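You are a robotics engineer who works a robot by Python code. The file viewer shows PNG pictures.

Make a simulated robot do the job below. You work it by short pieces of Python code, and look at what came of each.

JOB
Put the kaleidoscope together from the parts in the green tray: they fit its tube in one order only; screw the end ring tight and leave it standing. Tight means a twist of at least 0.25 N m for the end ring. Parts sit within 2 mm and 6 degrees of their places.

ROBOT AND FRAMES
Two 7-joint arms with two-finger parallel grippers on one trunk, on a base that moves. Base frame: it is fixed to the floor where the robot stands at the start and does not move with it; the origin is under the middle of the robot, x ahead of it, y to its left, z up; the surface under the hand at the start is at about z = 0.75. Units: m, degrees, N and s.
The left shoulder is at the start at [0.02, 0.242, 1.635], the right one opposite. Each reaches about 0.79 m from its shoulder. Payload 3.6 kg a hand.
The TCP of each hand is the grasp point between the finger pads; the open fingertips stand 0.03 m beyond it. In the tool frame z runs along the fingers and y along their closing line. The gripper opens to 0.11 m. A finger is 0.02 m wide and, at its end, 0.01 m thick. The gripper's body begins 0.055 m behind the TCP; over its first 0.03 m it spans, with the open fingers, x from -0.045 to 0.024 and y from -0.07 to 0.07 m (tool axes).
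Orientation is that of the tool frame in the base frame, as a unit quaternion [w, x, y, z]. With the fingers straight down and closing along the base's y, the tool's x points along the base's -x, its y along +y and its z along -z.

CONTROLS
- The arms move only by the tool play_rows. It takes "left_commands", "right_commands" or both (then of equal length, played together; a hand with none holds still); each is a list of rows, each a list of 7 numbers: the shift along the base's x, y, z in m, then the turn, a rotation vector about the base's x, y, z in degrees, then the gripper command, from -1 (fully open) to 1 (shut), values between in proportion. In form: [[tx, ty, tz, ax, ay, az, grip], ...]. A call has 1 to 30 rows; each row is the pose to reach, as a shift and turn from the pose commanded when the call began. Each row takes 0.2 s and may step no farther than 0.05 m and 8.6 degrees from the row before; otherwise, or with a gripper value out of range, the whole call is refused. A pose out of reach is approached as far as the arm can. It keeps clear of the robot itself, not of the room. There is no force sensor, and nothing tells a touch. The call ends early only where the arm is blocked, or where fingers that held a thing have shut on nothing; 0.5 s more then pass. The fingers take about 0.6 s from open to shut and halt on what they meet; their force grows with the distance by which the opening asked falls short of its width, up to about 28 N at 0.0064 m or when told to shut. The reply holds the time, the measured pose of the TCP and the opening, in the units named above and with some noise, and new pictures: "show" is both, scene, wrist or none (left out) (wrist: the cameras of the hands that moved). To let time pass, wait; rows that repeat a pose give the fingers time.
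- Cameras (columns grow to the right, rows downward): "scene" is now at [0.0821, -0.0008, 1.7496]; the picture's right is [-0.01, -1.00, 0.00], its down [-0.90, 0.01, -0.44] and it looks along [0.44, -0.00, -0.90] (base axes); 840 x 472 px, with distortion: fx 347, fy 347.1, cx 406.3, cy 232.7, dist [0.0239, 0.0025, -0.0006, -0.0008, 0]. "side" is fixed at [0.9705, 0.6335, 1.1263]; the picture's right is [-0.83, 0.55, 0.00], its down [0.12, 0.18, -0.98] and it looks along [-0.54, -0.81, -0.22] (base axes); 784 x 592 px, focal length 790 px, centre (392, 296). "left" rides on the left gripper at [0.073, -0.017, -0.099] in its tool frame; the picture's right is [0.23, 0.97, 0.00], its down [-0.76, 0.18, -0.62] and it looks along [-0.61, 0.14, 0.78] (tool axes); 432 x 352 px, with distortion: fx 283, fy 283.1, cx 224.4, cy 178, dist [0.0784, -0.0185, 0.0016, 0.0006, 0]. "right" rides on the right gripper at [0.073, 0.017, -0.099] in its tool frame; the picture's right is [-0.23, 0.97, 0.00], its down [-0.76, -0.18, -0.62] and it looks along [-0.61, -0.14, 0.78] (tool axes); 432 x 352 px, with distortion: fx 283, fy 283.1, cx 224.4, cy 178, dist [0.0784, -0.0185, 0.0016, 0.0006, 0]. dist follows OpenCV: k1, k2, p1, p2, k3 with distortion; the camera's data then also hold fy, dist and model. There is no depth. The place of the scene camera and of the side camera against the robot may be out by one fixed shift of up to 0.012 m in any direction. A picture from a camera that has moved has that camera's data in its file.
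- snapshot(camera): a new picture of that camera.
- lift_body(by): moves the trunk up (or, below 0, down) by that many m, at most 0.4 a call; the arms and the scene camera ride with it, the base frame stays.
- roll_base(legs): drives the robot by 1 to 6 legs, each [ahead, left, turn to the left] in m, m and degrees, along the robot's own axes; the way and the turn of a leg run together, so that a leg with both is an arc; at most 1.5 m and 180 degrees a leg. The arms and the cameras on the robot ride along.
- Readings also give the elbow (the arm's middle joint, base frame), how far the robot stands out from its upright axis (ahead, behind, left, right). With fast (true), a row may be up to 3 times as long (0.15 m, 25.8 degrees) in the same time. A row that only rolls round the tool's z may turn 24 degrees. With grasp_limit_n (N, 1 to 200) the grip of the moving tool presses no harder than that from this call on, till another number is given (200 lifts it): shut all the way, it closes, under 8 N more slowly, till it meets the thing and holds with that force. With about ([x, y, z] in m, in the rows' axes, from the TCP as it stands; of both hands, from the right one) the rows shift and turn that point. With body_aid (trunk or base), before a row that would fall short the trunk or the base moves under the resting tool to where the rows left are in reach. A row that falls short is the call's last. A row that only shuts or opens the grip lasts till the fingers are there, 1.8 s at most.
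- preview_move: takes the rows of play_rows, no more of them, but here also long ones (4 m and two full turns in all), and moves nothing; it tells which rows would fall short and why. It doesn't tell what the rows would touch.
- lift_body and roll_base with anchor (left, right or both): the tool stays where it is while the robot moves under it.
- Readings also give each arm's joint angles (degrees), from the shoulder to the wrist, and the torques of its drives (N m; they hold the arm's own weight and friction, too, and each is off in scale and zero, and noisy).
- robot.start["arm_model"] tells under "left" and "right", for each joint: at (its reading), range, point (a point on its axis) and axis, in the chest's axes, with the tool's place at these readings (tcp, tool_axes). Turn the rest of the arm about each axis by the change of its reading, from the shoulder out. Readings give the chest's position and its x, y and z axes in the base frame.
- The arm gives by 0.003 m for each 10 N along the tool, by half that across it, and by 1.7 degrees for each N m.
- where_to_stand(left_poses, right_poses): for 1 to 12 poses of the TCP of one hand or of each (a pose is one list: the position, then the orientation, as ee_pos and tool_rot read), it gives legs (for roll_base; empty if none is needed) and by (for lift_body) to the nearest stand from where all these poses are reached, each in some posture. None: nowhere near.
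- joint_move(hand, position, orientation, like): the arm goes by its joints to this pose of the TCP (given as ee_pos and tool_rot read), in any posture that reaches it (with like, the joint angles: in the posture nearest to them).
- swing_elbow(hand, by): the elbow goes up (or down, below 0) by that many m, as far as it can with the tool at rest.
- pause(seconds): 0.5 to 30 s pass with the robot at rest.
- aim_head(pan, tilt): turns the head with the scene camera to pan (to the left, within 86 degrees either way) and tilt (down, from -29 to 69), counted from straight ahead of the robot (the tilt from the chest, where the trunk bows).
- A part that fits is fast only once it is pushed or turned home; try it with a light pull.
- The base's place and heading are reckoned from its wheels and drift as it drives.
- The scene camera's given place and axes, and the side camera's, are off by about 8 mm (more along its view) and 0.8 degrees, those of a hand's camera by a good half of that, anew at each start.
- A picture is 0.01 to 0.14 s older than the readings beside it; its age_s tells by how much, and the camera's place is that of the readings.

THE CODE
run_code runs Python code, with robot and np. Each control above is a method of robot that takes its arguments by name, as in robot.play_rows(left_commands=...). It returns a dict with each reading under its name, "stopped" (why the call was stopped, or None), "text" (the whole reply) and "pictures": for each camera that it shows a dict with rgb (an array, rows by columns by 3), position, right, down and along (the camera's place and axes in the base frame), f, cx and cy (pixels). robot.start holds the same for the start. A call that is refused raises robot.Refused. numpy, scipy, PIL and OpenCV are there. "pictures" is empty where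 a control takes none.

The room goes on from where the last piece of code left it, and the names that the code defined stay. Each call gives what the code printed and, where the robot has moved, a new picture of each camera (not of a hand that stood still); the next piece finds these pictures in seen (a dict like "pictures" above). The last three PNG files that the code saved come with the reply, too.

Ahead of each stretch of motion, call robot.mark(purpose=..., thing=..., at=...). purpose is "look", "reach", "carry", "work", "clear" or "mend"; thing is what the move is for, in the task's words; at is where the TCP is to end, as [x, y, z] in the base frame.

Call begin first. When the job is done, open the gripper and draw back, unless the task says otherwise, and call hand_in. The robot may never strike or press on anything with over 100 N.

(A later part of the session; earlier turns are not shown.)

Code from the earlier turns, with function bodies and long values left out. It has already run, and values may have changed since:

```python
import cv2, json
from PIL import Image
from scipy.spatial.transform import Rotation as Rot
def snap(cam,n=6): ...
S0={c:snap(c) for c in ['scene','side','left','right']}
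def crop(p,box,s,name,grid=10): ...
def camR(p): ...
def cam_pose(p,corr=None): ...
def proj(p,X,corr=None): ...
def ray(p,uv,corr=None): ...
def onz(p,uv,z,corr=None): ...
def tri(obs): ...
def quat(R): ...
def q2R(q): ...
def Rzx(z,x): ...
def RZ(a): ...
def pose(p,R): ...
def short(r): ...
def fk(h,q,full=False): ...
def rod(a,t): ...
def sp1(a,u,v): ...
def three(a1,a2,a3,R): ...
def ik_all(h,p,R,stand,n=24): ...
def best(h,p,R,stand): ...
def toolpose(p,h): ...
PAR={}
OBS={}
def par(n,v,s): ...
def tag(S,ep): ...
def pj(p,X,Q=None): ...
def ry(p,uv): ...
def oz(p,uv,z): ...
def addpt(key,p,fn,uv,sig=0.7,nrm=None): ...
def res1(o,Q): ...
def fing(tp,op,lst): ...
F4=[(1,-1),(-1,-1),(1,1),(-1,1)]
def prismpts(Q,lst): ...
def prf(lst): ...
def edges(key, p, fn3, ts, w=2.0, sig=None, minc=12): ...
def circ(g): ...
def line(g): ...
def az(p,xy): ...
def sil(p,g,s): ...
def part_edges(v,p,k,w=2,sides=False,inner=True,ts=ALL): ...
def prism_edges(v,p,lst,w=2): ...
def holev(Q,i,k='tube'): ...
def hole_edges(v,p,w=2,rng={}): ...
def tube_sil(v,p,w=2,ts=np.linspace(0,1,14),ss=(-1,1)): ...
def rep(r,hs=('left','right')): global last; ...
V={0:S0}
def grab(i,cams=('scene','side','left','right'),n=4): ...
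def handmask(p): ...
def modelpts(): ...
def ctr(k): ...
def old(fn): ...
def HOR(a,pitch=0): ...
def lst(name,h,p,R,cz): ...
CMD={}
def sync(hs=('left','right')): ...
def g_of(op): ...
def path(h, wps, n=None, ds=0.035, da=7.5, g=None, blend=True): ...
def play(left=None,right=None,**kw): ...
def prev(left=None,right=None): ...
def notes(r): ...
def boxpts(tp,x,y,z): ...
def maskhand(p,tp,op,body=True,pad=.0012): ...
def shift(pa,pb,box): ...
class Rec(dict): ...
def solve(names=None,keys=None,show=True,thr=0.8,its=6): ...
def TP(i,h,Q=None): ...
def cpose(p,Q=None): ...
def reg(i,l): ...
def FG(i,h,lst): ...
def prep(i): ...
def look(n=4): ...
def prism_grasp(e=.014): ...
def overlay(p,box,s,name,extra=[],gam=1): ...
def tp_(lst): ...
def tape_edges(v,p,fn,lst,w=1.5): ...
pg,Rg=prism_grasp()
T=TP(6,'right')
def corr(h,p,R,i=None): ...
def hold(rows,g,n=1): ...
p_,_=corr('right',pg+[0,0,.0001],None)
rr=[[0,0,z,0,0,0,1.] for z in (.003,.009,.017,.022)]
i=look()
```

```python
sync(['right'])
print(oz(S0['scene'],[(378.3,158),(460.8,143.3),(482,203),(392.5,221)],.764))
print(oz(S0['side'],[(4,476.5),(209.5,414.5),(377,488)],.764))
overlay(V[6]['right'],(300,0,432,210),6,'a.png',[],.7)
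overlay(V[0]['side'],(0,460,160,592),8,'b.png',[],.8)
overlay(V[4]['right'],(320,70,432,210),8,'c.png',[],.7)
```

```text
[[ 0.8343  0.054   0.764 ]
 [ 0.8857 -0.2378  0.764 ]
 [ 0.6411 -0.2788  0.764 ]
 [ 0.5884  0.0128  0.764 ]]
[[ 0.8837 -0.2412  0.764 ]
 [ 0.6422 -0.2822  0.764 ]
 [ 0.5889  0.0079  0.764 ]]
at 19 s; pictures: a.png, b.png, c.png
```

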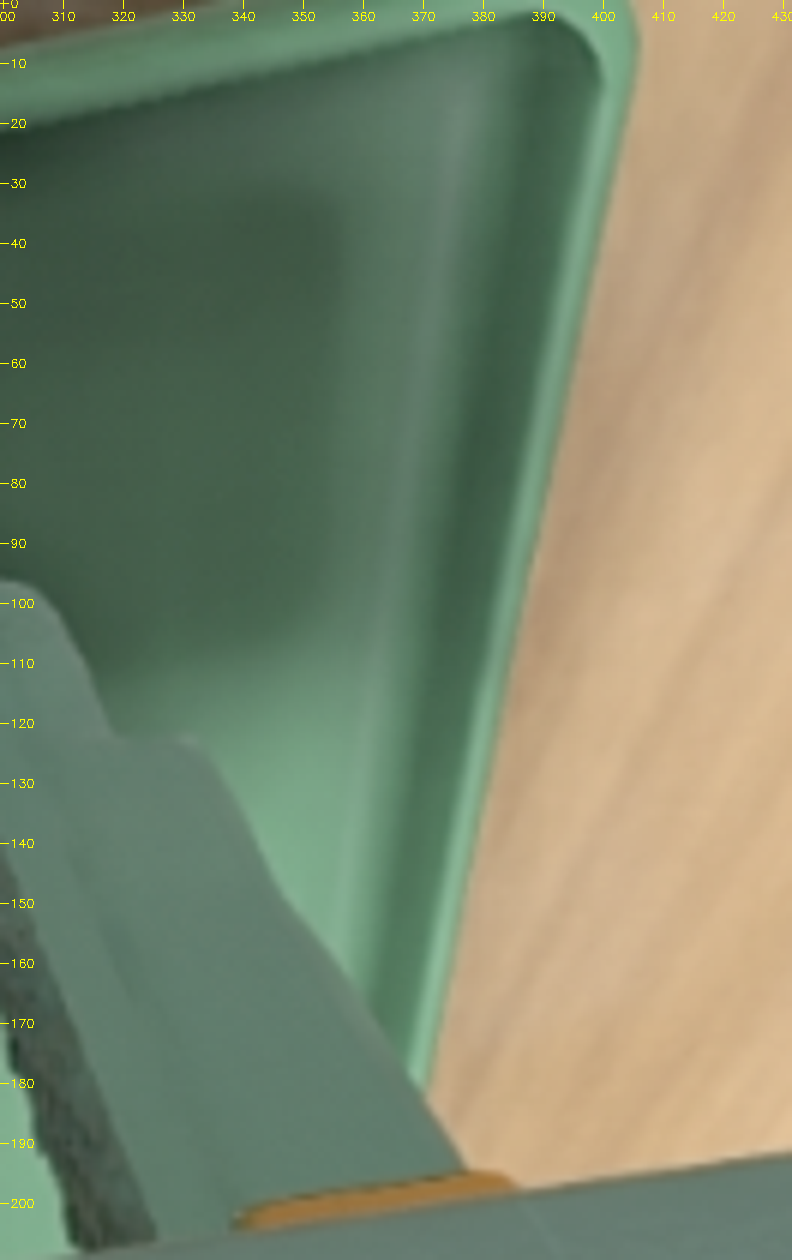

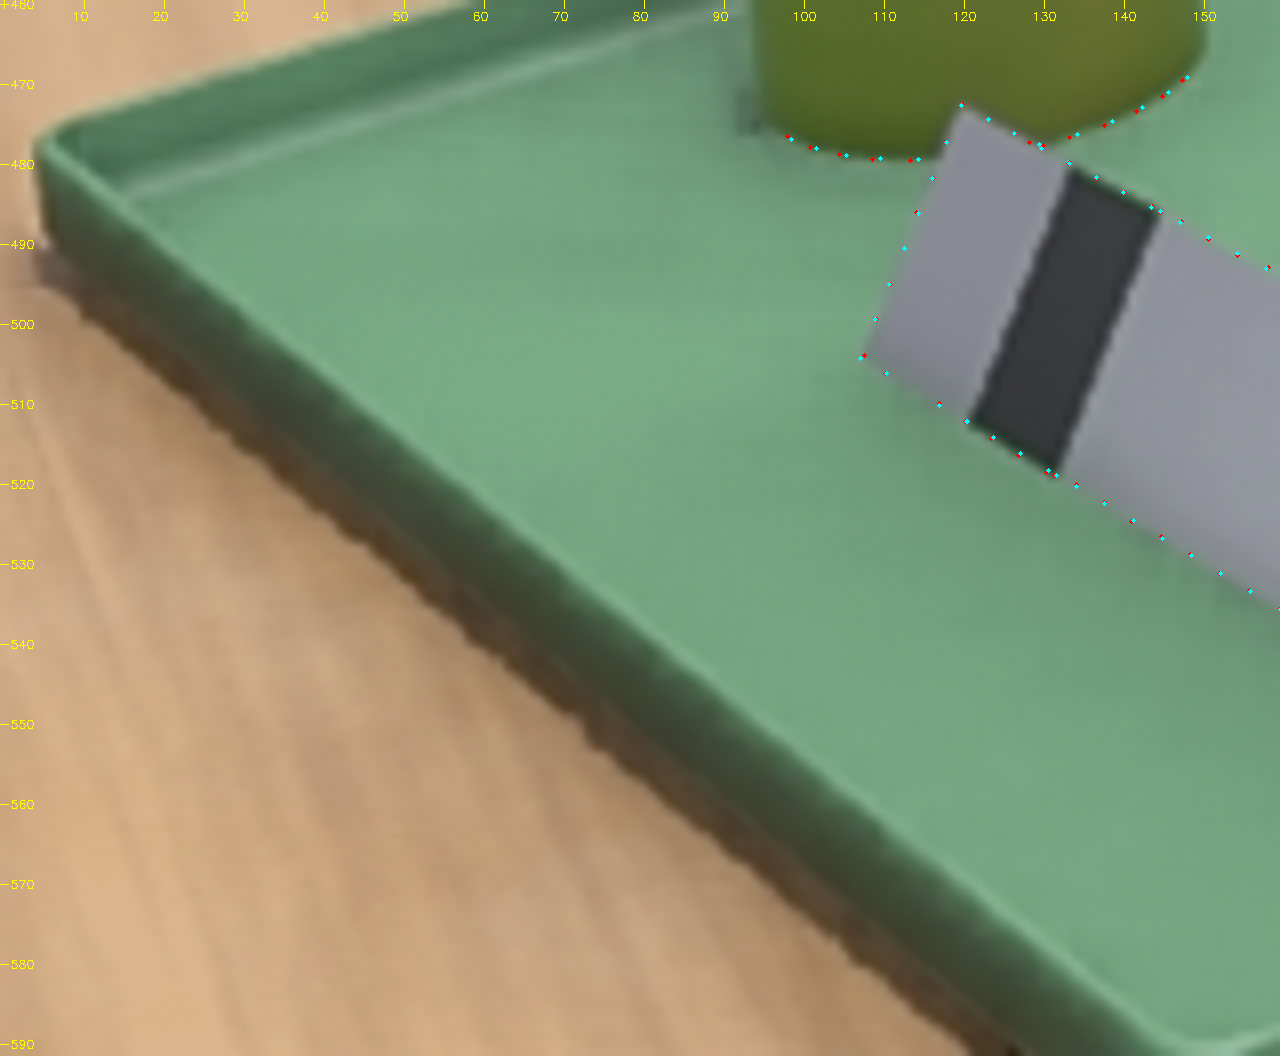

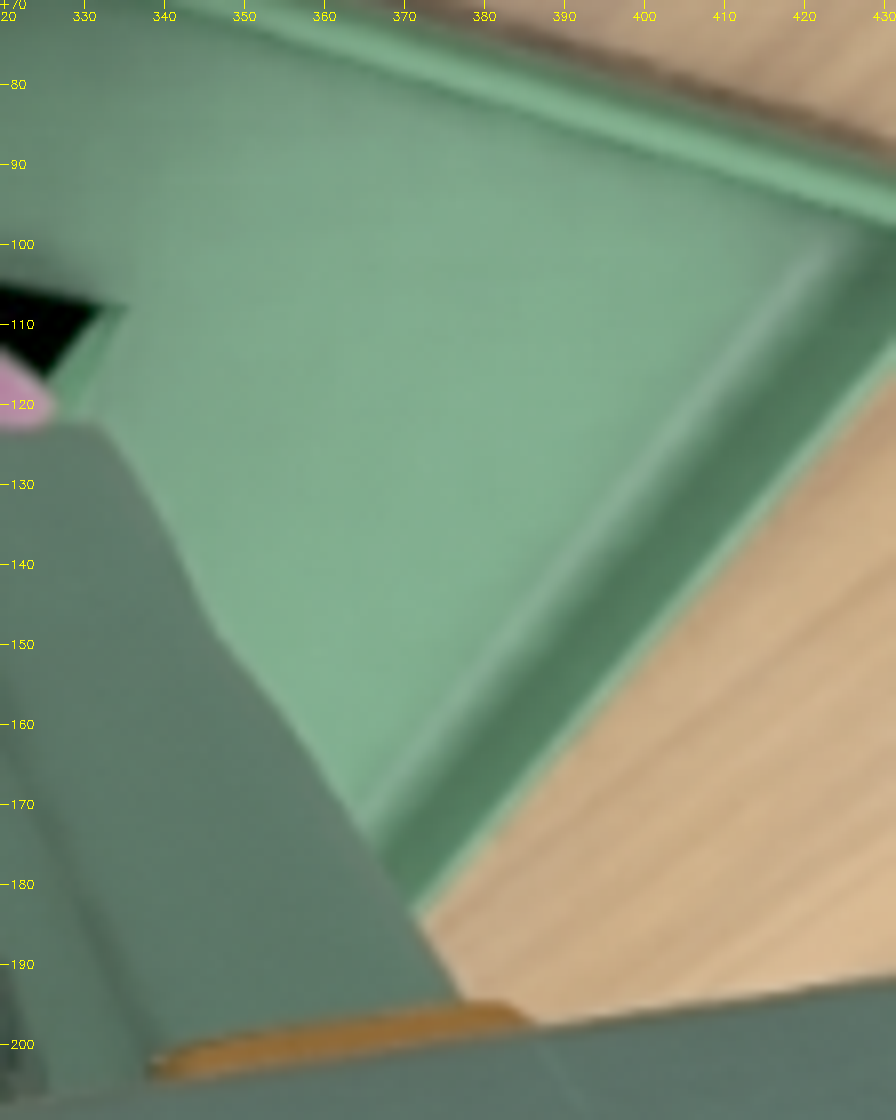

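```python
par('tray',[.7365,-.1145,np.radians(10),.125,.15,.765],np.array([.02,.02,.1,.02,.02,.01]))
def trayp(Q,sa,sb,ins=0,z=None):
    x,y,t,ha,hb,zt=Q['tray'];A=np.array([np.cos(t),np.sin(t),0]);B=np.array([-np.sin(t),np.cos(t),0]);return np.array([x,y,zt if z is None else z])+A*sa*(ha-ins)+B*sb*(hb-ins)
SIDES={'far':((1,-1),(1,1)),'near':((-1,-1),(-1,1)),'left':((-1,1),(1,1)),'right':((-1,-1),(1,-1))}
def tray_edge(i,c,s,w,rng=(.05,.95)):
    p=V[i][c];a,b=SIDES[s];f0=p.pop('_f',None);im=p['rgb'].astype(np.float32);g=cv2.GaussianBlur(200*(im[...,0]-im[...,1])/(im.sum(2)/3+10),(0,0),.5);p['_f']=np.stack([g]*3,-1)
    n=edges('%d%stray%s'%(i,c,s),p,line(lambda Q:(trayp(Q,*a),trayp(Q,*b))),np.linspace(*rng,30),w,minc=30);p.pop('_f');return n
for w in (6,2.5,1.5):
    print([tray_edge(i,c,s,w,r) for i,c,s,r in [(0,'side','near',(.05,.95)),(0,'side','right',(.05,.4)),(0,'scene','far',(.05,.95)),(0,'scene','left',(.05,.95)),(0,'scene','right',(.05,.5)),(1,'right','far',(.05,.95)),(1,'right','left',(.05,.95)),(0,'left','far',(.65,.95)),(4,'right','far',(.7,.95)),(6,'right','far',(.7,.95)),(7,'right','far',(.74,.95)),(8,'right','far',(.65,.95)),(5,'left','far',(.05,.8)),(4,'left','right',(.05,.4)),(5,'scene','right',(.2,.95)),(5,'scene','far',(.05,.3))]])
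    solve(show=['tray','zf','s_6_right','s_7_right','s_8_right'] if w<2 else False,its=3)
    if w>5:
        part_edges('7right',V[7]['right'],'pink',3);part_edges('8right',V[8]['right'],'pink',3)
def traypts():
    return [np.array([trayp(PAR,1,s,ins,z) for s in np.linspace(-1,1,60)]) for ins,z in ((0,None),(.003,None),(.003,PAR['zf'][0]))]
overlay(V[8]['right'],(300,0,432,210),6,'a.png',traypts(),.7)
overlay(V[0]['side'],(0,460,160,592),8,'b.png',traypts(),.8)
overlay(V[5]['left'],(0,30,140,100),8,'c.png',traypts(),.8)
for i in (6,7,8): print(TP(i,'right')[0])
```

```text
[np.int64(30), np.int64(28), np.int64(30), np.int64(30), np.int64(30), np.int64(16), np.int64(30), np.int64(30), np.int64(23), np.int64(28), np.int64(30), np.int64(30), np.int64(24), np.int64(30), np.int64(30), np.int64(30)]
[np.int64(30), np.int64(28), np.int64(30), np.int64(30), np.int64(30), np.int64(16), np.int64(30), np.int64(30), np.int64(22), np.int64(29), np.int64(30), np.int64(30), np.int64(24), np.int64(30), np.int64(30), np.int64(30)]
[np.int64(30), np.int64(28), np.int64(30), np.int64(30), np.int64(30), np.int64(16), np.int64(30), np.int64(30), np.int64(22), np.int64(29), np.int64(30), np.int64(30), np.int64(24), np.int64(30), np.int64(30), np.int64(30)]
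zf [0.7547] +- [0.5]
s_6_right [ 0.0001 -0.0007  0.0002 -0.0006  0.0016  0.0006] +- [0.3 0.3 0.3 1.8 1.6 1.6]
s_7_right [ 0.0003  0.0004 -0.0005  0.0008 -0.0005 -0.0003] +- [0.3 0.3 0.3 1.9 1.7 1.7]
s_8_right [-0.0002  0.0001  0.      0.0006  0.0001 -0.001 ] +- [0.3 0.3 0.3 1.9 1.8 1.7]
tray [ 0.7377 -0.1132  0.1729  0.1237  0.1492  0.7654] +- [0.4 0.5 2.  0.4 0.3 0.6]
{}
[ 0.7639 -0.0024  0.8024]
[ 0.7645 -0.0057  0.7862]
[ 0.7643 -0.0045  0.8075]
at 19 s; pictures: a.png, b.png, c.png
```

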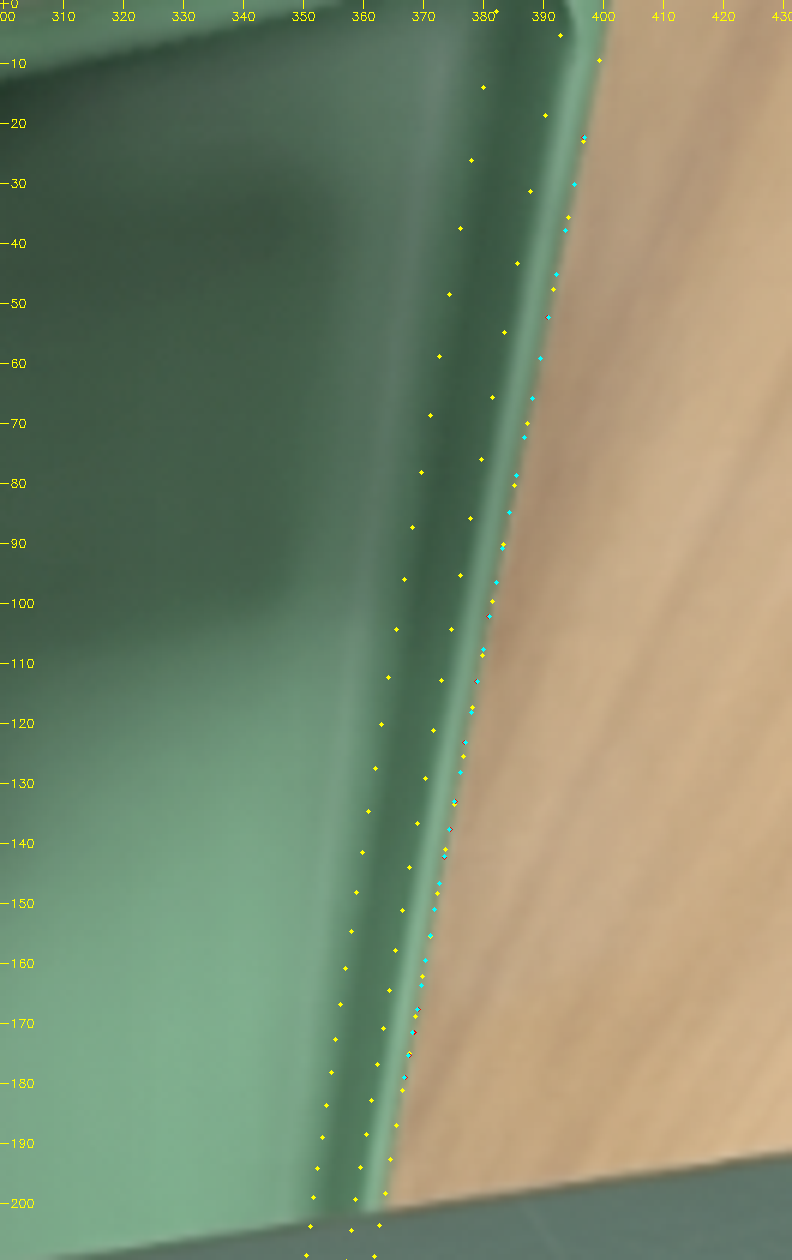

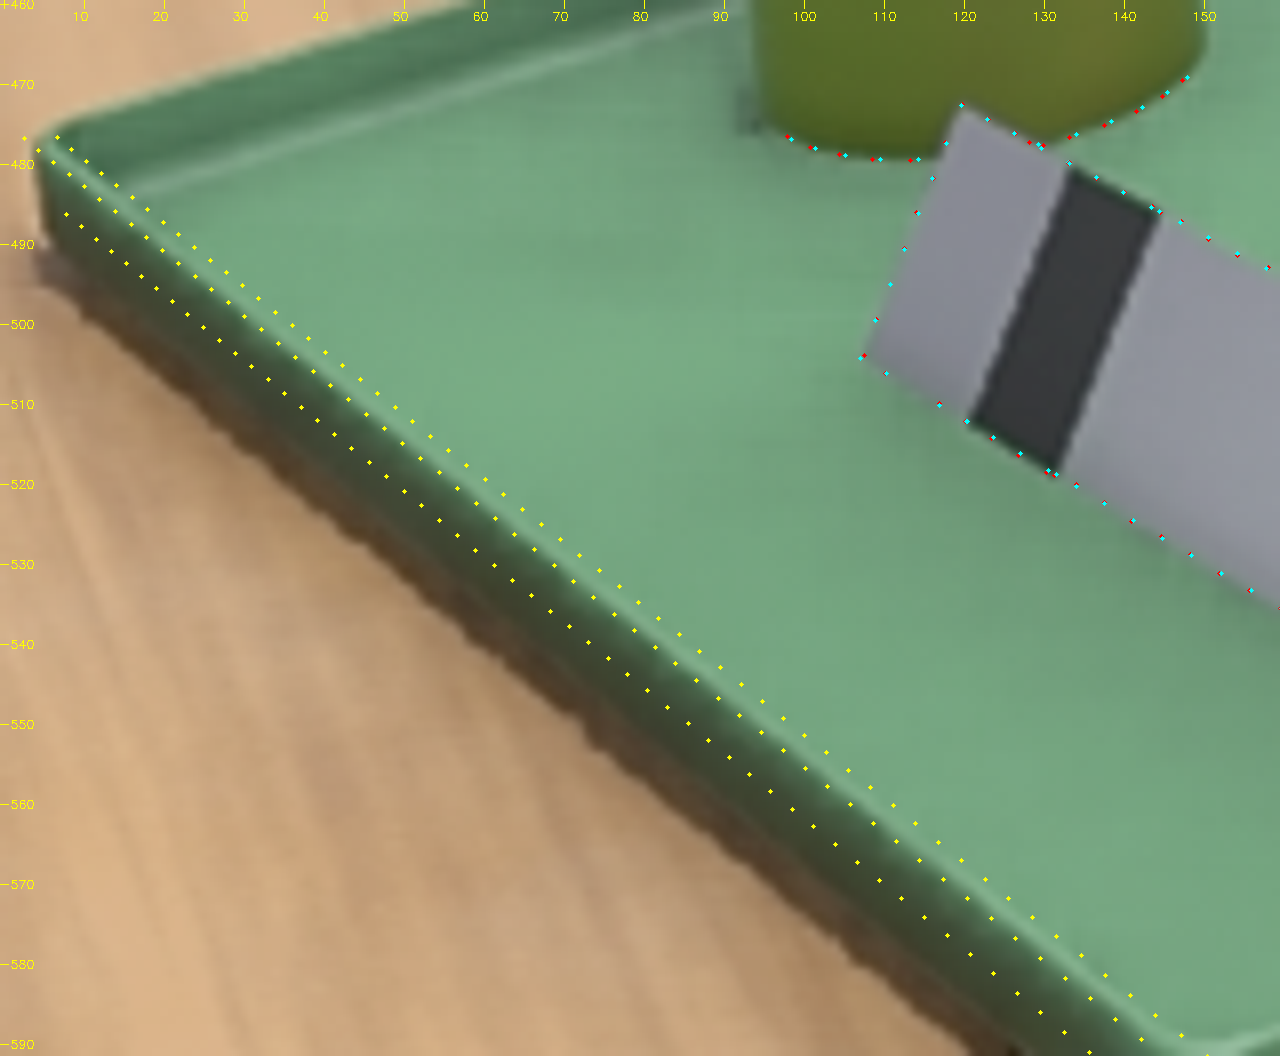

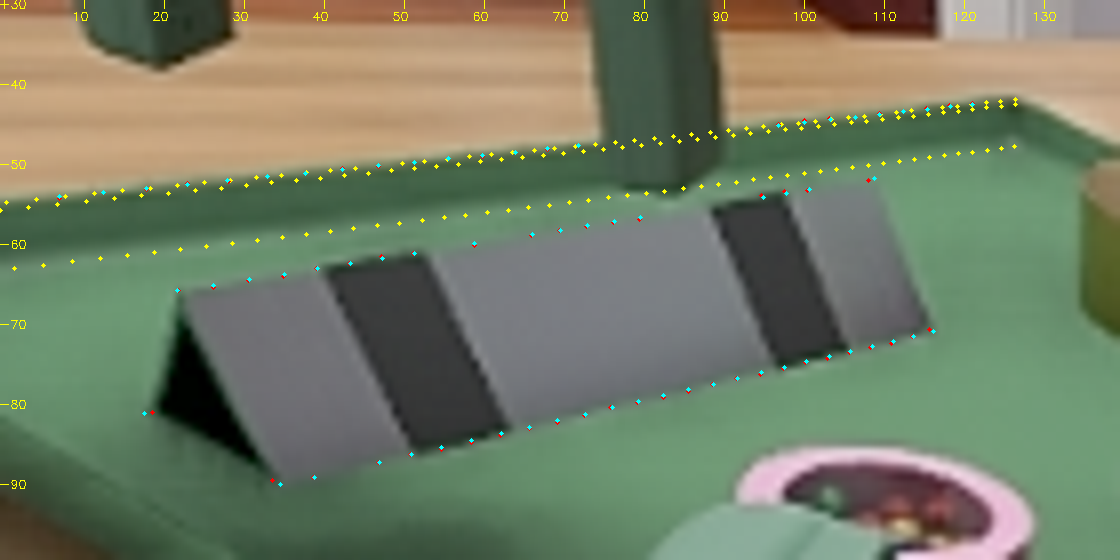

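```python
def sim(pathI,N=60,nu=20,seed=0,T=.2,err=1.5):
    rg=np.random.default_rng(seed);s=.032;m=.05;J=m*s*s/6
    muf=rg.uniform(.4,1.0,N);mug=rg.uniform(.3,.7,N);H=rg.uniform(.010,.0125,N);off=rg.uniform(-err,err,(N,2))*1e-3
    e=lambda a:np.exp(1j*a);Vb=s/np.sqrt(3)*e(np.radians([210,330,90]));Nb=e(np.radians([270,30,150]))
    c=np.full(N,-.016-.006+1j*s/(2*np.sqrt(3)));th=np.zeros(N);v=np.zeros(N,complex);w=np.zeros(N)
    Pp=np.array([complex(*p) for p in pathI])*1e-3;yv=e(np.radians(nu));zv=-1j*yv
    fpos=Pp[0]+off[:,0]+1j*off[:,1];fv=np.zeros(N,complex);dt=1e-4;S={};mx=np.zeros(N);k=2e4;mxh=np.zeros(N)
    dot=lambda a,b:(a*np.conj(b)).real;cr=lambda a,b:(np.conj(a)*b).imag
    for it in range(int((len(Pp)+1)*T/dt)):
        t=it*dt/T;ref=np.interp(t,range(len(Pp)),Pp.real)+1j*np.interp(t,range(len(Pp)),Pp.imag)+off[:,0]+1j*off[:,1]
        r=e(th);Vw=[c+r*q for q in Vb];Nw=[r*q for q in Nb];F=np.full(N,-9.81j*m);M=np.zeros(N);Ff=np.zeros(N,complex)
        def con(key,p,n,d,vo,mu):
            vr=v+1j*w*(p-c)-vo;fn=np.where(d>0,np.maximum(k*d-15*dot(vr,n),0),0);tt=1j*n;vt=dot(vr,tt)
            st=np.clip(S.get(key,0)-k*vt*dt,-mu*fn,mu*fn);S[key]=st;f=fn*n+np.clip(st-8*vt,-mu*fn,mu*fn)*tt;return f,cr(p-c,f)
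        cs=[con('g%d'%j,Vw[j],1j,-Vw[j].imag,0,mug) for j in (0,1)]
        cs.append(con('w',Vw[1],-1+0j,np.where(Vw[1].imag<H,Vw[1].real,0),0,mug))
        ins=lambda p,j:np.where(dot(p-Vw[(j+1)%3],Nw[(j+1)%3])<0,1,0)*np.where(dot(p-Vw[(j+2)%3],Nw[(j+2)%3])<0,1,0)*-dot(p-Vw[j],Nw[j])
        cs.append(con('wc',1j*H,-Nw[1],ins(1j*H,1),0,mug));n0=len(cs)
        cs+=[con('I',fpos,-Nw[2],ins(fpos,2),fv,muf),con('O',fpos-.01*yv,-Nw[2],ins(fpos-.01*yv,2),fv,muf)]
        q=Vw[2]-fpos;cs.append(con('C',Vw[2],zv,np.where((dot(q,yv)<0)&(dot(q,yv)>-.01),-dot(q,zv),0),fv,muf))
        for j,(f,mm) in enumerate(cs):
            F=F+f;M=M+mm
            if j>=n0: Ff=Ff-f
        mx=np.maximum(mx,abs(Ff));mxh=np.maximum(mxh,abs(Ff.real));v=v+F/m*dt;w=w+M/J*dt;c=c+v*dt;th=th+w*dt
        fv=fv+(3000*(ref-fpos)-90*fv+Ff)/1.0*dt;fpos=fpos+fv*dt
    return -np.degrees(th),mx,off*1e3,muf,mug,c
pathI=[(-30,21),(-21,21),(-17,24.5),(-12.5,28),(-7,30.5),(-1,32),(5,32.6),(10,32.3),(13.5,30.5),(15,27.3),(13,40)]
import time;t0=time.time();g,mx,off,muf,mug,c_=sim(pathI);print(time.time()-t0)
print(np.sort(g).round(0));print(np.sort(mx).round(1))
for j in np.argsort(-mx)[:6]: print(g[j].round(),mx[j].round(1),off[j].round(1),muf[j].round(2),mug[j].round(2))
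```

```text
5.543640375137329
[-0. -0. -0. -0. -0. -0. -0. -0. -0. -0. -0. -0. 63. 64. 64. 65. 66. 67. 69. 69. 69. 70. 71. 72. 72. 73. 73. 73. 73. 73. 73. 74. 74. 74. 74. 74. 75. 76. 76.
 76. 76. 76. 76. 77. 77. 77. 77. 77. 77. 77. 77. 77. 77. 77. 78. 78. 78. 79. 79. 80.]
[0.9 0.9 0.9 1.  1.  1.  1.  1.  1.  1.  1.  1.  1.  1.  1.  1.  1.  1.  1.  1.  1.  1.  1.  1.1 1.1 1.1 1.1 1.1 1.1 1.1 1.1 1.1 1.2 1.2 1.2 1.2 1.3 1.3 1.3
 1.3 1.4 1.4 1.5 1.6 1.8 1.8 1.8 2.5 2.5 3.  3.1 3.1 3.4 3.6 3.6 3.8 4.4 5.2 8.  8.3]
-0.0 8.3 [-1.   1.4] 0.81 0.67
-0.0 8.0 [-1.3  1. ] 0.72 0.69
63.0 5.2 [0.  0.9] 1.0 0.58
64.0 4.4 [0.6 0.9] 0.61 0.63
77.0 3.8 [-1.1  0.5] 0.56 0.38
66.0 3.6 [0.  0.8] 0.87 0.55
at 19 s; pictures: none, as the robot has not moved
```

```python
for P_ in ([(-30,21),(-21,21),(-17,24.5),(-12.5,28),(-7,30.5),(-1,32),(6,32.8),(12,32.5),(15.5,29.5),(16,25.5),(16,38)],
           [(-30,21),(-21,21),(-17,24.5),(-12,27.5),(-6,30),(0,31.5),(7,32.3),(13,31.8),(16.5,29),(17,25.3),(17,38)]):
    g,mx,off,muf,mug,c_=sim(P_,N=100)
    print(np.sort(g).round(0));print(np.sort(mx).round(1)[::5])
    for j in list(np.argsort(-mx)[:4])+list(np.argsort(g)[:6]): print(g[j].round(),mx[j].round(1),off[j].round(1),muf[j].round(2),mug[j].round(2))
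```

```text
[-0. -0. -0. -0. -0. -0. -0. -0. -0. -0. -0. -0. -0. -0. -0. -0. 64. 66. 68. 69. 69. 72. 72. 72. 73. 73. 75. 75. 75. 76. 76. 76. 76. 76. 77. 77. 77. 78. 78.
 78. 78. 78. 78. 78. 78. 78. 79. 79. 79. 79. 79. 79. 79. 79. 79. 79. 80. 80. 80. 80. 80. 80. 80. 80. 80. 80. 80. 80. 81. 81. 81. 81. 81. 81. 81. 81. 81. 81.
 81. 81. 81. 82. 82. 82. 82. 82. 82. 82. 83. 83. 83. 83. 83. 83. 83. 83. 84. 84. 85. 85.]
[0.9 1.  1.  1.  1.  1.  1.  1.  1.  1.1 1.1 1.1 1.4 1.6 1.7 2.2 2.5 2.8 3.  6. ]
66.0 7.7 [0.1 0.9] 0.41 0.67
81.0 7.4 [-0.8  0.6] 0.46 0.5
64.0 7.1 [0.2 1.5] 0.93 0.69
68.0 6.7 [-1.3  0.8] 0.96 0.66
-0.0 1.0 [-0.2  1. ] 0.89 0.54
-0.0 1.0 [-0.9  1.1] 0.96 0.59
-0.0 1.0 [-1.   1.2] 0.72 0.33
-0.0 1.0 [-1.5  0.6] 0.42 0.44
-0.0 0.9 [0.6 1.2] 0.81 0.35
-0.0 0.9 [-0.5  1.5] 0.93 0.33
[71. 73. 74. 74. 74. 74. 74. 74. 75. 75. 75. 75. 75. 75. 75. 75. 75. 75. 76. 76. 76. 76. 76. 76. 76. 76. 77. 77. 77. 77. 77. 77. 77. 77. 78. 78. 78. 78. 78.
 78. 78. 78. 78. 78. 78. 78. 79. 79. 79. 79. 79. 79. 79. 79. 79. 79. 79. 79. 79. 79. 79. 79. 80. 80. 80. 80. 80. 80. 80. 80. 80. 80. 80. 80. 80. 81. 81. 81.
 81. 81. 81. 81. 81. 81. 81. 82. 82. 82. 82. 82. 82. 82. 82. 82. 82. 83. 83. 83. 83. 84.]
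[0.9 1.  1.  1.  1.  1.  1.  1.  1.  1.  1.1 1.2 1.3 1.3 1.4 1.5 1.7 1.8 2.4 2.6]
82.0 3.0 [ 1.4 -1.2] 0.72 0.42
74.0 2.9 [0.1 0.9] 0.41 0.67
81.0 2.8 [ 1.2 -1.4] 0.85 0.64
76.0 2.7 [-0.8  0.7] 0.69 0.63
71.0 2.5 [0.2 1.5] 0.93 0.69
73.0 1.7 [0.8 1.2] 0.54 0.65
74.0 1.3 [1.1 1. ] 0.76 0.64
74.0 1.1 [0.6 1. ] 0.66 0.62
74.0 2.9 [0.1 0.9] 0.41 0.67
74.0 1.6 [0.2 1. ] 0.42 0.62
at 19 s; pictures: none, as the robot has not moved
```

```python
PI_=[(-30,21),(-21,21),(-17,24.2),(-12,27.2),(-6,29.6),(0,31.0),(7,31.7),(13,31.2),(16.5,28.7),(17,25.5),(17,38)]
g,mx,off,muf,mug,c_=sim(PI_,N=100,err=2.2);print(np.sort(g).round(0)[::4],np.sort(mx).round(1)[-6:])
tx,ty,tt,ha,hb,_=PAR['tray'];A_=np.array([np.cos(tt),np.sin(tt),0]);B_=np.array([-np.sin(tt),np.cos(tt),0]);ZF=PAR['zf'][0];W0=np.array([tx,ty,ZF])+A_*.1217;EZ=np.array([0,0,1.])
def Rtilt(nu,yaw=tt):
    a=np.array([np.cos(yaw),np.sin(yaw),0]);return Rzx(a*np.sin(np.radians(nu))-EZ*np.cos(np.radians(nu)),np.cross(EZ,a))
def fromI(X,Z,b,op=.03,nu=20,yaw=tt):
    R=Rtilt(nu,yaw);return W0+A_*X*1e-3+EZ*Z*1e-3+B_*b+R[:,1]*op/2-R[:,2]*.03,R
def rows_to(h,poses,gs):
    gs=np.broadcast_to(gs,len(poses));return [[float(v) for v in np.r_[p-CMD[h][0],Rot.from_matrix(R@CMD[h][1].T).as_rotvec(degrees=True),g]] for (p,R),g in zip(poses,gs)]
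pc=np.r_[PAR['prism'][:2],ZF]-W0;Xc=pc@A_*1e3;bc=pc@B_;y0=PAR['prism'][2]-np.pi/2;print(Xc,bc)
I0=CMD['right'][0]+CMD['right'][1]@[0,-.015,.03]-W0;I0=np.array([I0@A_*1e3,I0[2]*1e3,I0@B_]);I1=np.array([Xc-9,21.5,bc]);print(I0,I1)
ps=[fromI(*(I0+[0,3,0]),nu=0,yaw=y0),fromI(*(I0+(I1-I0)*.04+[0,7,0]),nu=2,yaw=y0)]
ps+=[fromI(*(I0+(I1-I0)*f+[0,z,0]),nu=20*f,yaw=y0) for f,z in ((.25,7),(.55,5),(.85,2),(1,0))]
ps+=[fromI(I1[0]+(-21-I1[0])*f,21,bc,yaw=y0+(tt-y0)*min(1,f*1.4)) for f in (.08,.2,.36,.52,.68,.82,.93,1)]
ps+=[fromI(*PI_[2],bc),fromI(*PI_[3],bc)]
rr=rows_to('right',ps,g_of(.03))
prev(right=rows_to('right',ps+[fromI(*q,bc) for q in PI_[4:]],g_of(.03)))
t=robot.preview_move(right_commands=rr)['text']
if 'every row' in t and g.min()>60:
    robot.mark(purpose='mend',thing='mirror prism',at=[float(v) for v in ps[-1][0]])
    play(right=rr);i=look()
    overlay(V[i]['right'],(120,0,360,230),5,'a.png',traypts()+[FG(i,'right',F4)(PAR)],.7)
    overlay(V[i]['side'],(30,470,210,592),7,'b.png',[FG(i,'right',F4)(PAR)],.8)
```

```text
[ -0.  -0.  71.  72.  73.  74.  74.  75.  76.  77.  77.  77.  78.  78.  78.  79.  79.  80.  80.  81.  82.  83.  83.  85. 122.] [13.6 16.  16.1 17.  17.4 20.3]
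-73.73282154651753 0.04069173459450709
[-91.6689  22.8313   0.1015] [-82.7328  21.5      0.0407]
every row is in reach
at 19 s; pictures: scene, side
```

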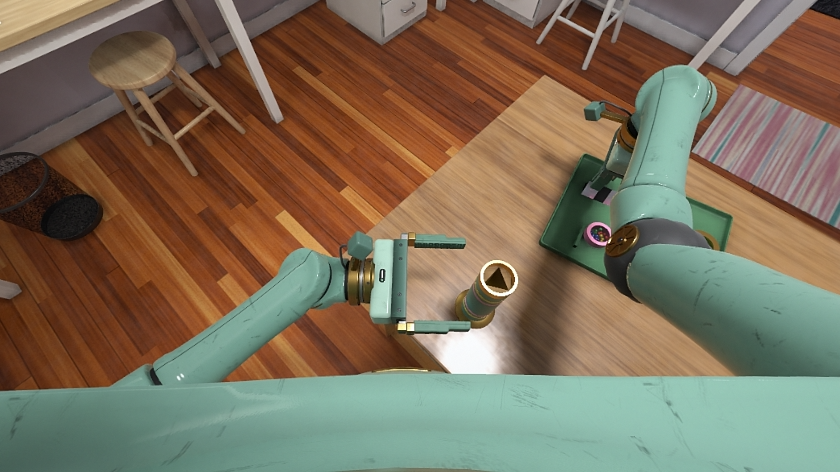

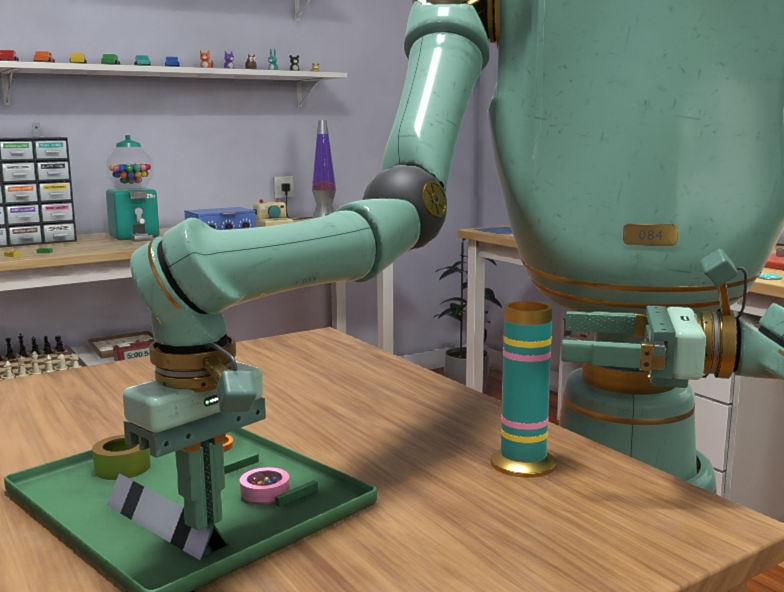

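```python
PI_=[(-30,21),(-21,21),(-17,24.5),(-12,27.5),(-6,30),(0,31.5),(7,32.3),(13,31.8),(16.5,29),(17,25.3),(17,38)]
ps[-2:]=[fromI(*PI_[2],bc),fromI(*PI_[3],bc)]
rr=rows_to('right',ps,g_of(.03))
robot.mark(purpose='mend',thing='mirror prism',at=[float(v) for v in ps[-1][0]])
play(right=rr);i=look()
overlay(V[i]['right'],(120,0,360,230),5,'a.png',traypts()+[FG(i,'right',F4)(PAR)],.7)
overlay(V[i]['side'],(30,470,210,592),7,'b.png',[FG(i,'right',F4)(PAR)],.8)
```

```text
t 23.0 stopped None chest [0.1457, -0.0323, 1.2704] base [0.1252, -0.0479, 42.2]
right [0.8424, -0.053, 0.8163] [0.11, 0.633, 0.754, 0.135] op 0.0301 
   q [34.9, 9.5, 29.5, 60.8, 17.1, -84.7, 116.5] tq [13.0, 5.6, -0.83, 6.42, -0.04, 0.22, 0.02] el [0.4942, -0.1311, 1.0143]
NOTE ["right joints allow a turn about the tool's z of: [110.0, -320.0]"]
   err mm [-0.2  0.6  0.8] deg [ 0.29 -0.01  0.12]
view 9
at 23 s; pictures: scene, right, side, a.png, b.png
```

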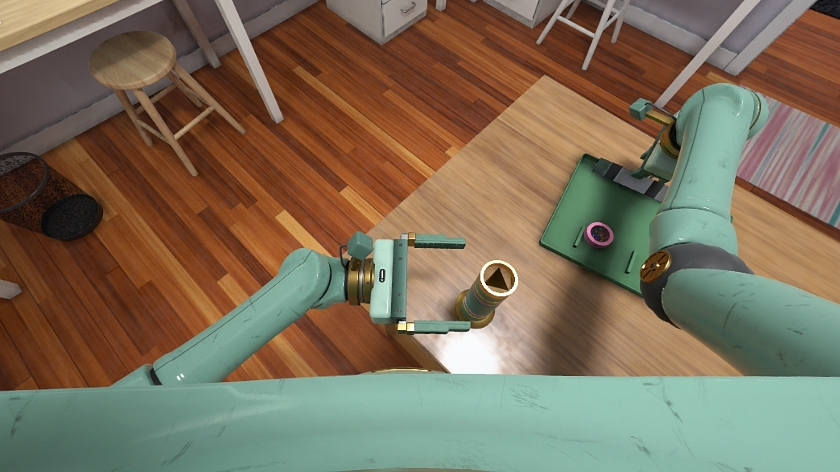

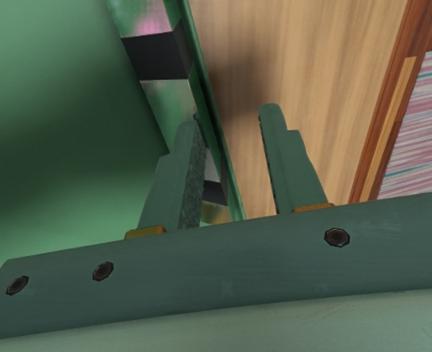

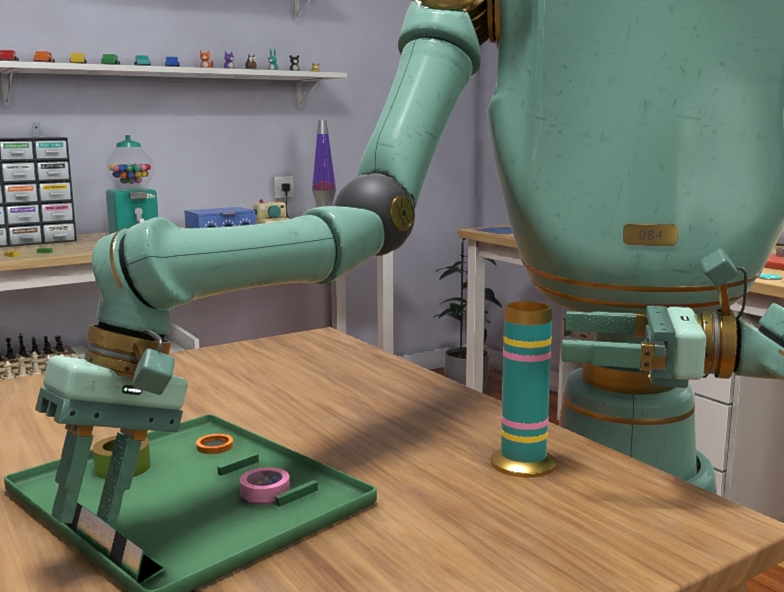

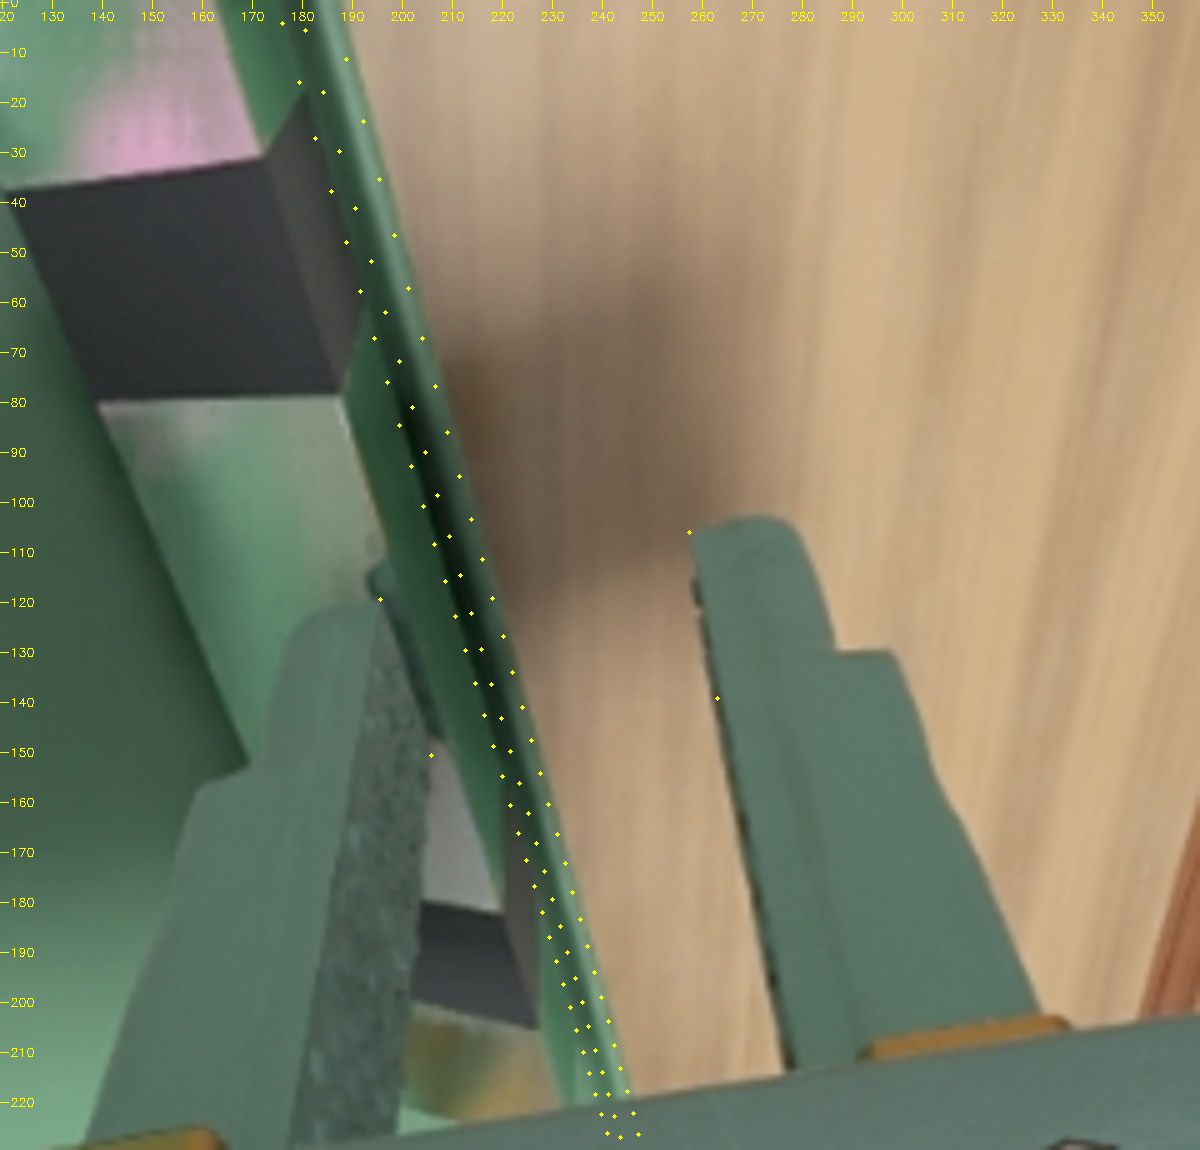

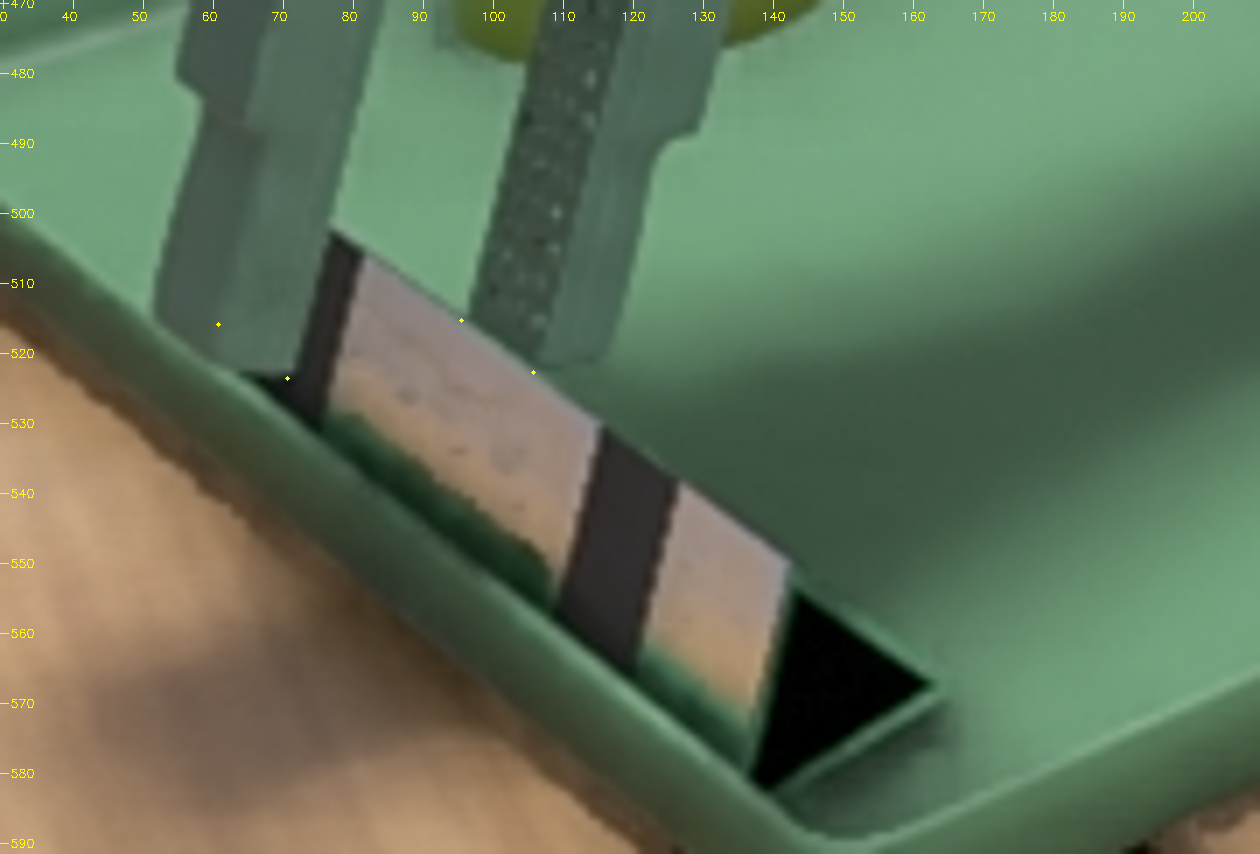

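```python
PB={}
def newprism(n,c,R,s=.01,frame=None): PB[n]=(R,frame);par(n,list(c)+[0,0,0],np.array([s]*3+[.2]*3))
def PP(n,Q=None,i=None):
    Q=Q or PAR;k=Q[n];c,R=k[:3],cv2.Rodrigues(k[3:].copy())[0]@PB[n][0]
    if i is not None: t,T=TP(i,'right',Q);c=t+T@c;R=T@R
    return c,R
def gp(n,i=None):
    def mk(lst):
        def f(Q):
            c,R=PP(n,Q,i);L,s=Q['prism'][3:];h=s*.866025;Vv={'f':(s/2,-h/3),'n':(-s/2,-h/3),'a':(0,2*h/3)};T=[Q['tape'][0],Q['tape'][1],1]
            return np.array([c+R@[Vv[k][0],sg*T[j]*L/2,Vv[k][1]] for k,sg,j in lst])
        return f
    return mk
RT=np.stack([A_,B_,EZ],1)
newprism('P9',W0+A_*-.013+B_*bc+EZ*.013,RT@rod([0,1,0],np.radians(13)))
addpt('9t',V[9]['right'],gp('P9')([('n',1,0),('n',1,1),('a',1,0),('a',1,1),('a',-1,1),('a',-1,0)]),[(121.6,37.6),(139,79.6),(172.4,30.6),(187.8,78.5),(220.5,182.3),(227.2,205.7)],.7)
addpt('9s',V[9]['side'],gp('P9')([('a',1,2),('n',1,2),('a',1,0),('a',1,1),('a',-1,1)]),[(142.3,549.7),(165.3,567.5),(126.6,538.3),(115.4,530.2),(81.6,505.7)],.6)
PAR['tray'][3]+=.0005
solve(['P9','s_9_right'],['9t','9s'],show=['P9','s_9_right'])
def report(n,i):
    print('B,A,C',((gp(n)([(k,0,0) for k in 'fna'])(PAR)-W0)@RT*1e3).round(1).tolist(),'rot',Rot.from_matrix(RT.T@PP(n)[1]).as_rotvec(degrees=True))
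    print('I',((FG(i,'right',[(0,-1)])(PAR)-W0)@RT*1e3).round(1))
report('P9',9);PAR['tray'][3]-=.0005
print('tray moved',shift(V[8]['side'],V[9]['side'],(270,470,380,520)))
```

```text
P9 [ 0.8367 -0.0556  0.766   0.0153 -0.0618  0.0012] +- [ 0.3  0.5  0.4  5.6 10.8  3.8]
s_9_right [-0.0005 -0.      0.0002 -0.      0.0001  0.0001] +- [0.3 0.5 0.4 2.  2.  1.9]
{}
B,A,C [[-0.1, 39.8, -0.3], [-31.5, 39.7, 4.9], [-11.3, 39.6, 29.5]] rot [0.2476 9.3603 0.0986]
I [[-13.5  41.5  28.6]]
Traceback (most recent call last):
  File "code34", line 25, in <module>
    print('tray moved',shift(V[8]['side'],V[9]['side'],(270,470,380,520)))
                       ~~~~~^^^^^^^^^^^^^^^^^^^^^^^^^^^^^^^^^^^^^^^^^^^^^
  File "code22", line 5, in shift
    cc,M=cv2.findTransformECC(a[y0:y1,x0:x1],b,M,cv2.MOTION_TRANSLATION,(3,100,1e-6),None,3);return (M[:,2]-[x0,y0]).round(2),round(cc,3)
         ~~~~~~~~~~~~~~~~~~~~^^^^^^^^^^^^^^^^^^^^^^^^^^^^^^^^^^^^^^^^^^^^^^^^^^^^^^^^^^^^^^^
cv2.error: OpenCV(4.12.0) /io/opencv/modules/video/src/ecc.cpp:589: error: (-7:Iterations do not converge) The algorithm stopped before its convergence. The correlation is going to be minimized. Images may be uncorrelated or non-overlapped in function 'findTransformECC'
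at 23 s; pictures: none, as the robot has not moved
```

```python
ox,oz_=1.2,-1.2
ps=[fromI(x+ox,z+oz_,bc) for x,z in [(-9,29.1)]+PI_[4:-1]+[(17,25.0),(17,32),(14,41)]]
gs=[g_of(.03)]*len(ps)
for f in (.2,.5,.8,1):
    op=.03+.016*min(1,f*1.3);ps.append(fromI(14+(-29-14)*f,42-2*f,bc+(.1025-bc)*f,op=op,nu=20-4*f));gs.append(g_of(op))
rr=rows_to('right',ps,gs);t=robot.preview_move(right_commands=rr)['text'];print(t)
if 'every row' in t:
    robot.mark(purpose='mend',thing='mirror prism',at=[float(v) for v in ps[-1][0]])
    play(right=rr);i=look()
    overlay(V[i]['right'],(120,0,360,230),5,'a.png',traypts()+[FG(i,'right',F4)(PAR)],.7)
    overlay(V[i]['side'],(10,470,190,592),7,'b.png',[FG(i,'right',F4)(PAR)],.8)
```

```text
every row is in reach
t 26.3 stopped None chest [0.1457, -0.0325, 1.2706] base [0.1252, -0.0479, 42.2]
right [0.8258, 0.0058, 0.8318] [0.091, 0.636, 0.759, 0.107] op 0.0461 
   q [40.2, 5.1, 26.6, 58.2, 13.8, -91.0, 124.3] tq [14.91, 4.09, -1.15, 6.11, 0.05, 0.17, -0.01] el [0.4973, -0.0943, 1.0318]
NOTE ["right joints allow a turn about the tool's z of: [90.0, -330.0]"]
   err mm [ 0.8 -0.3  1.9] deg [-0.09 -0.16  0.16]
view 10
at 26 s; pictures: scene, right, side, a.png, b.png
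```

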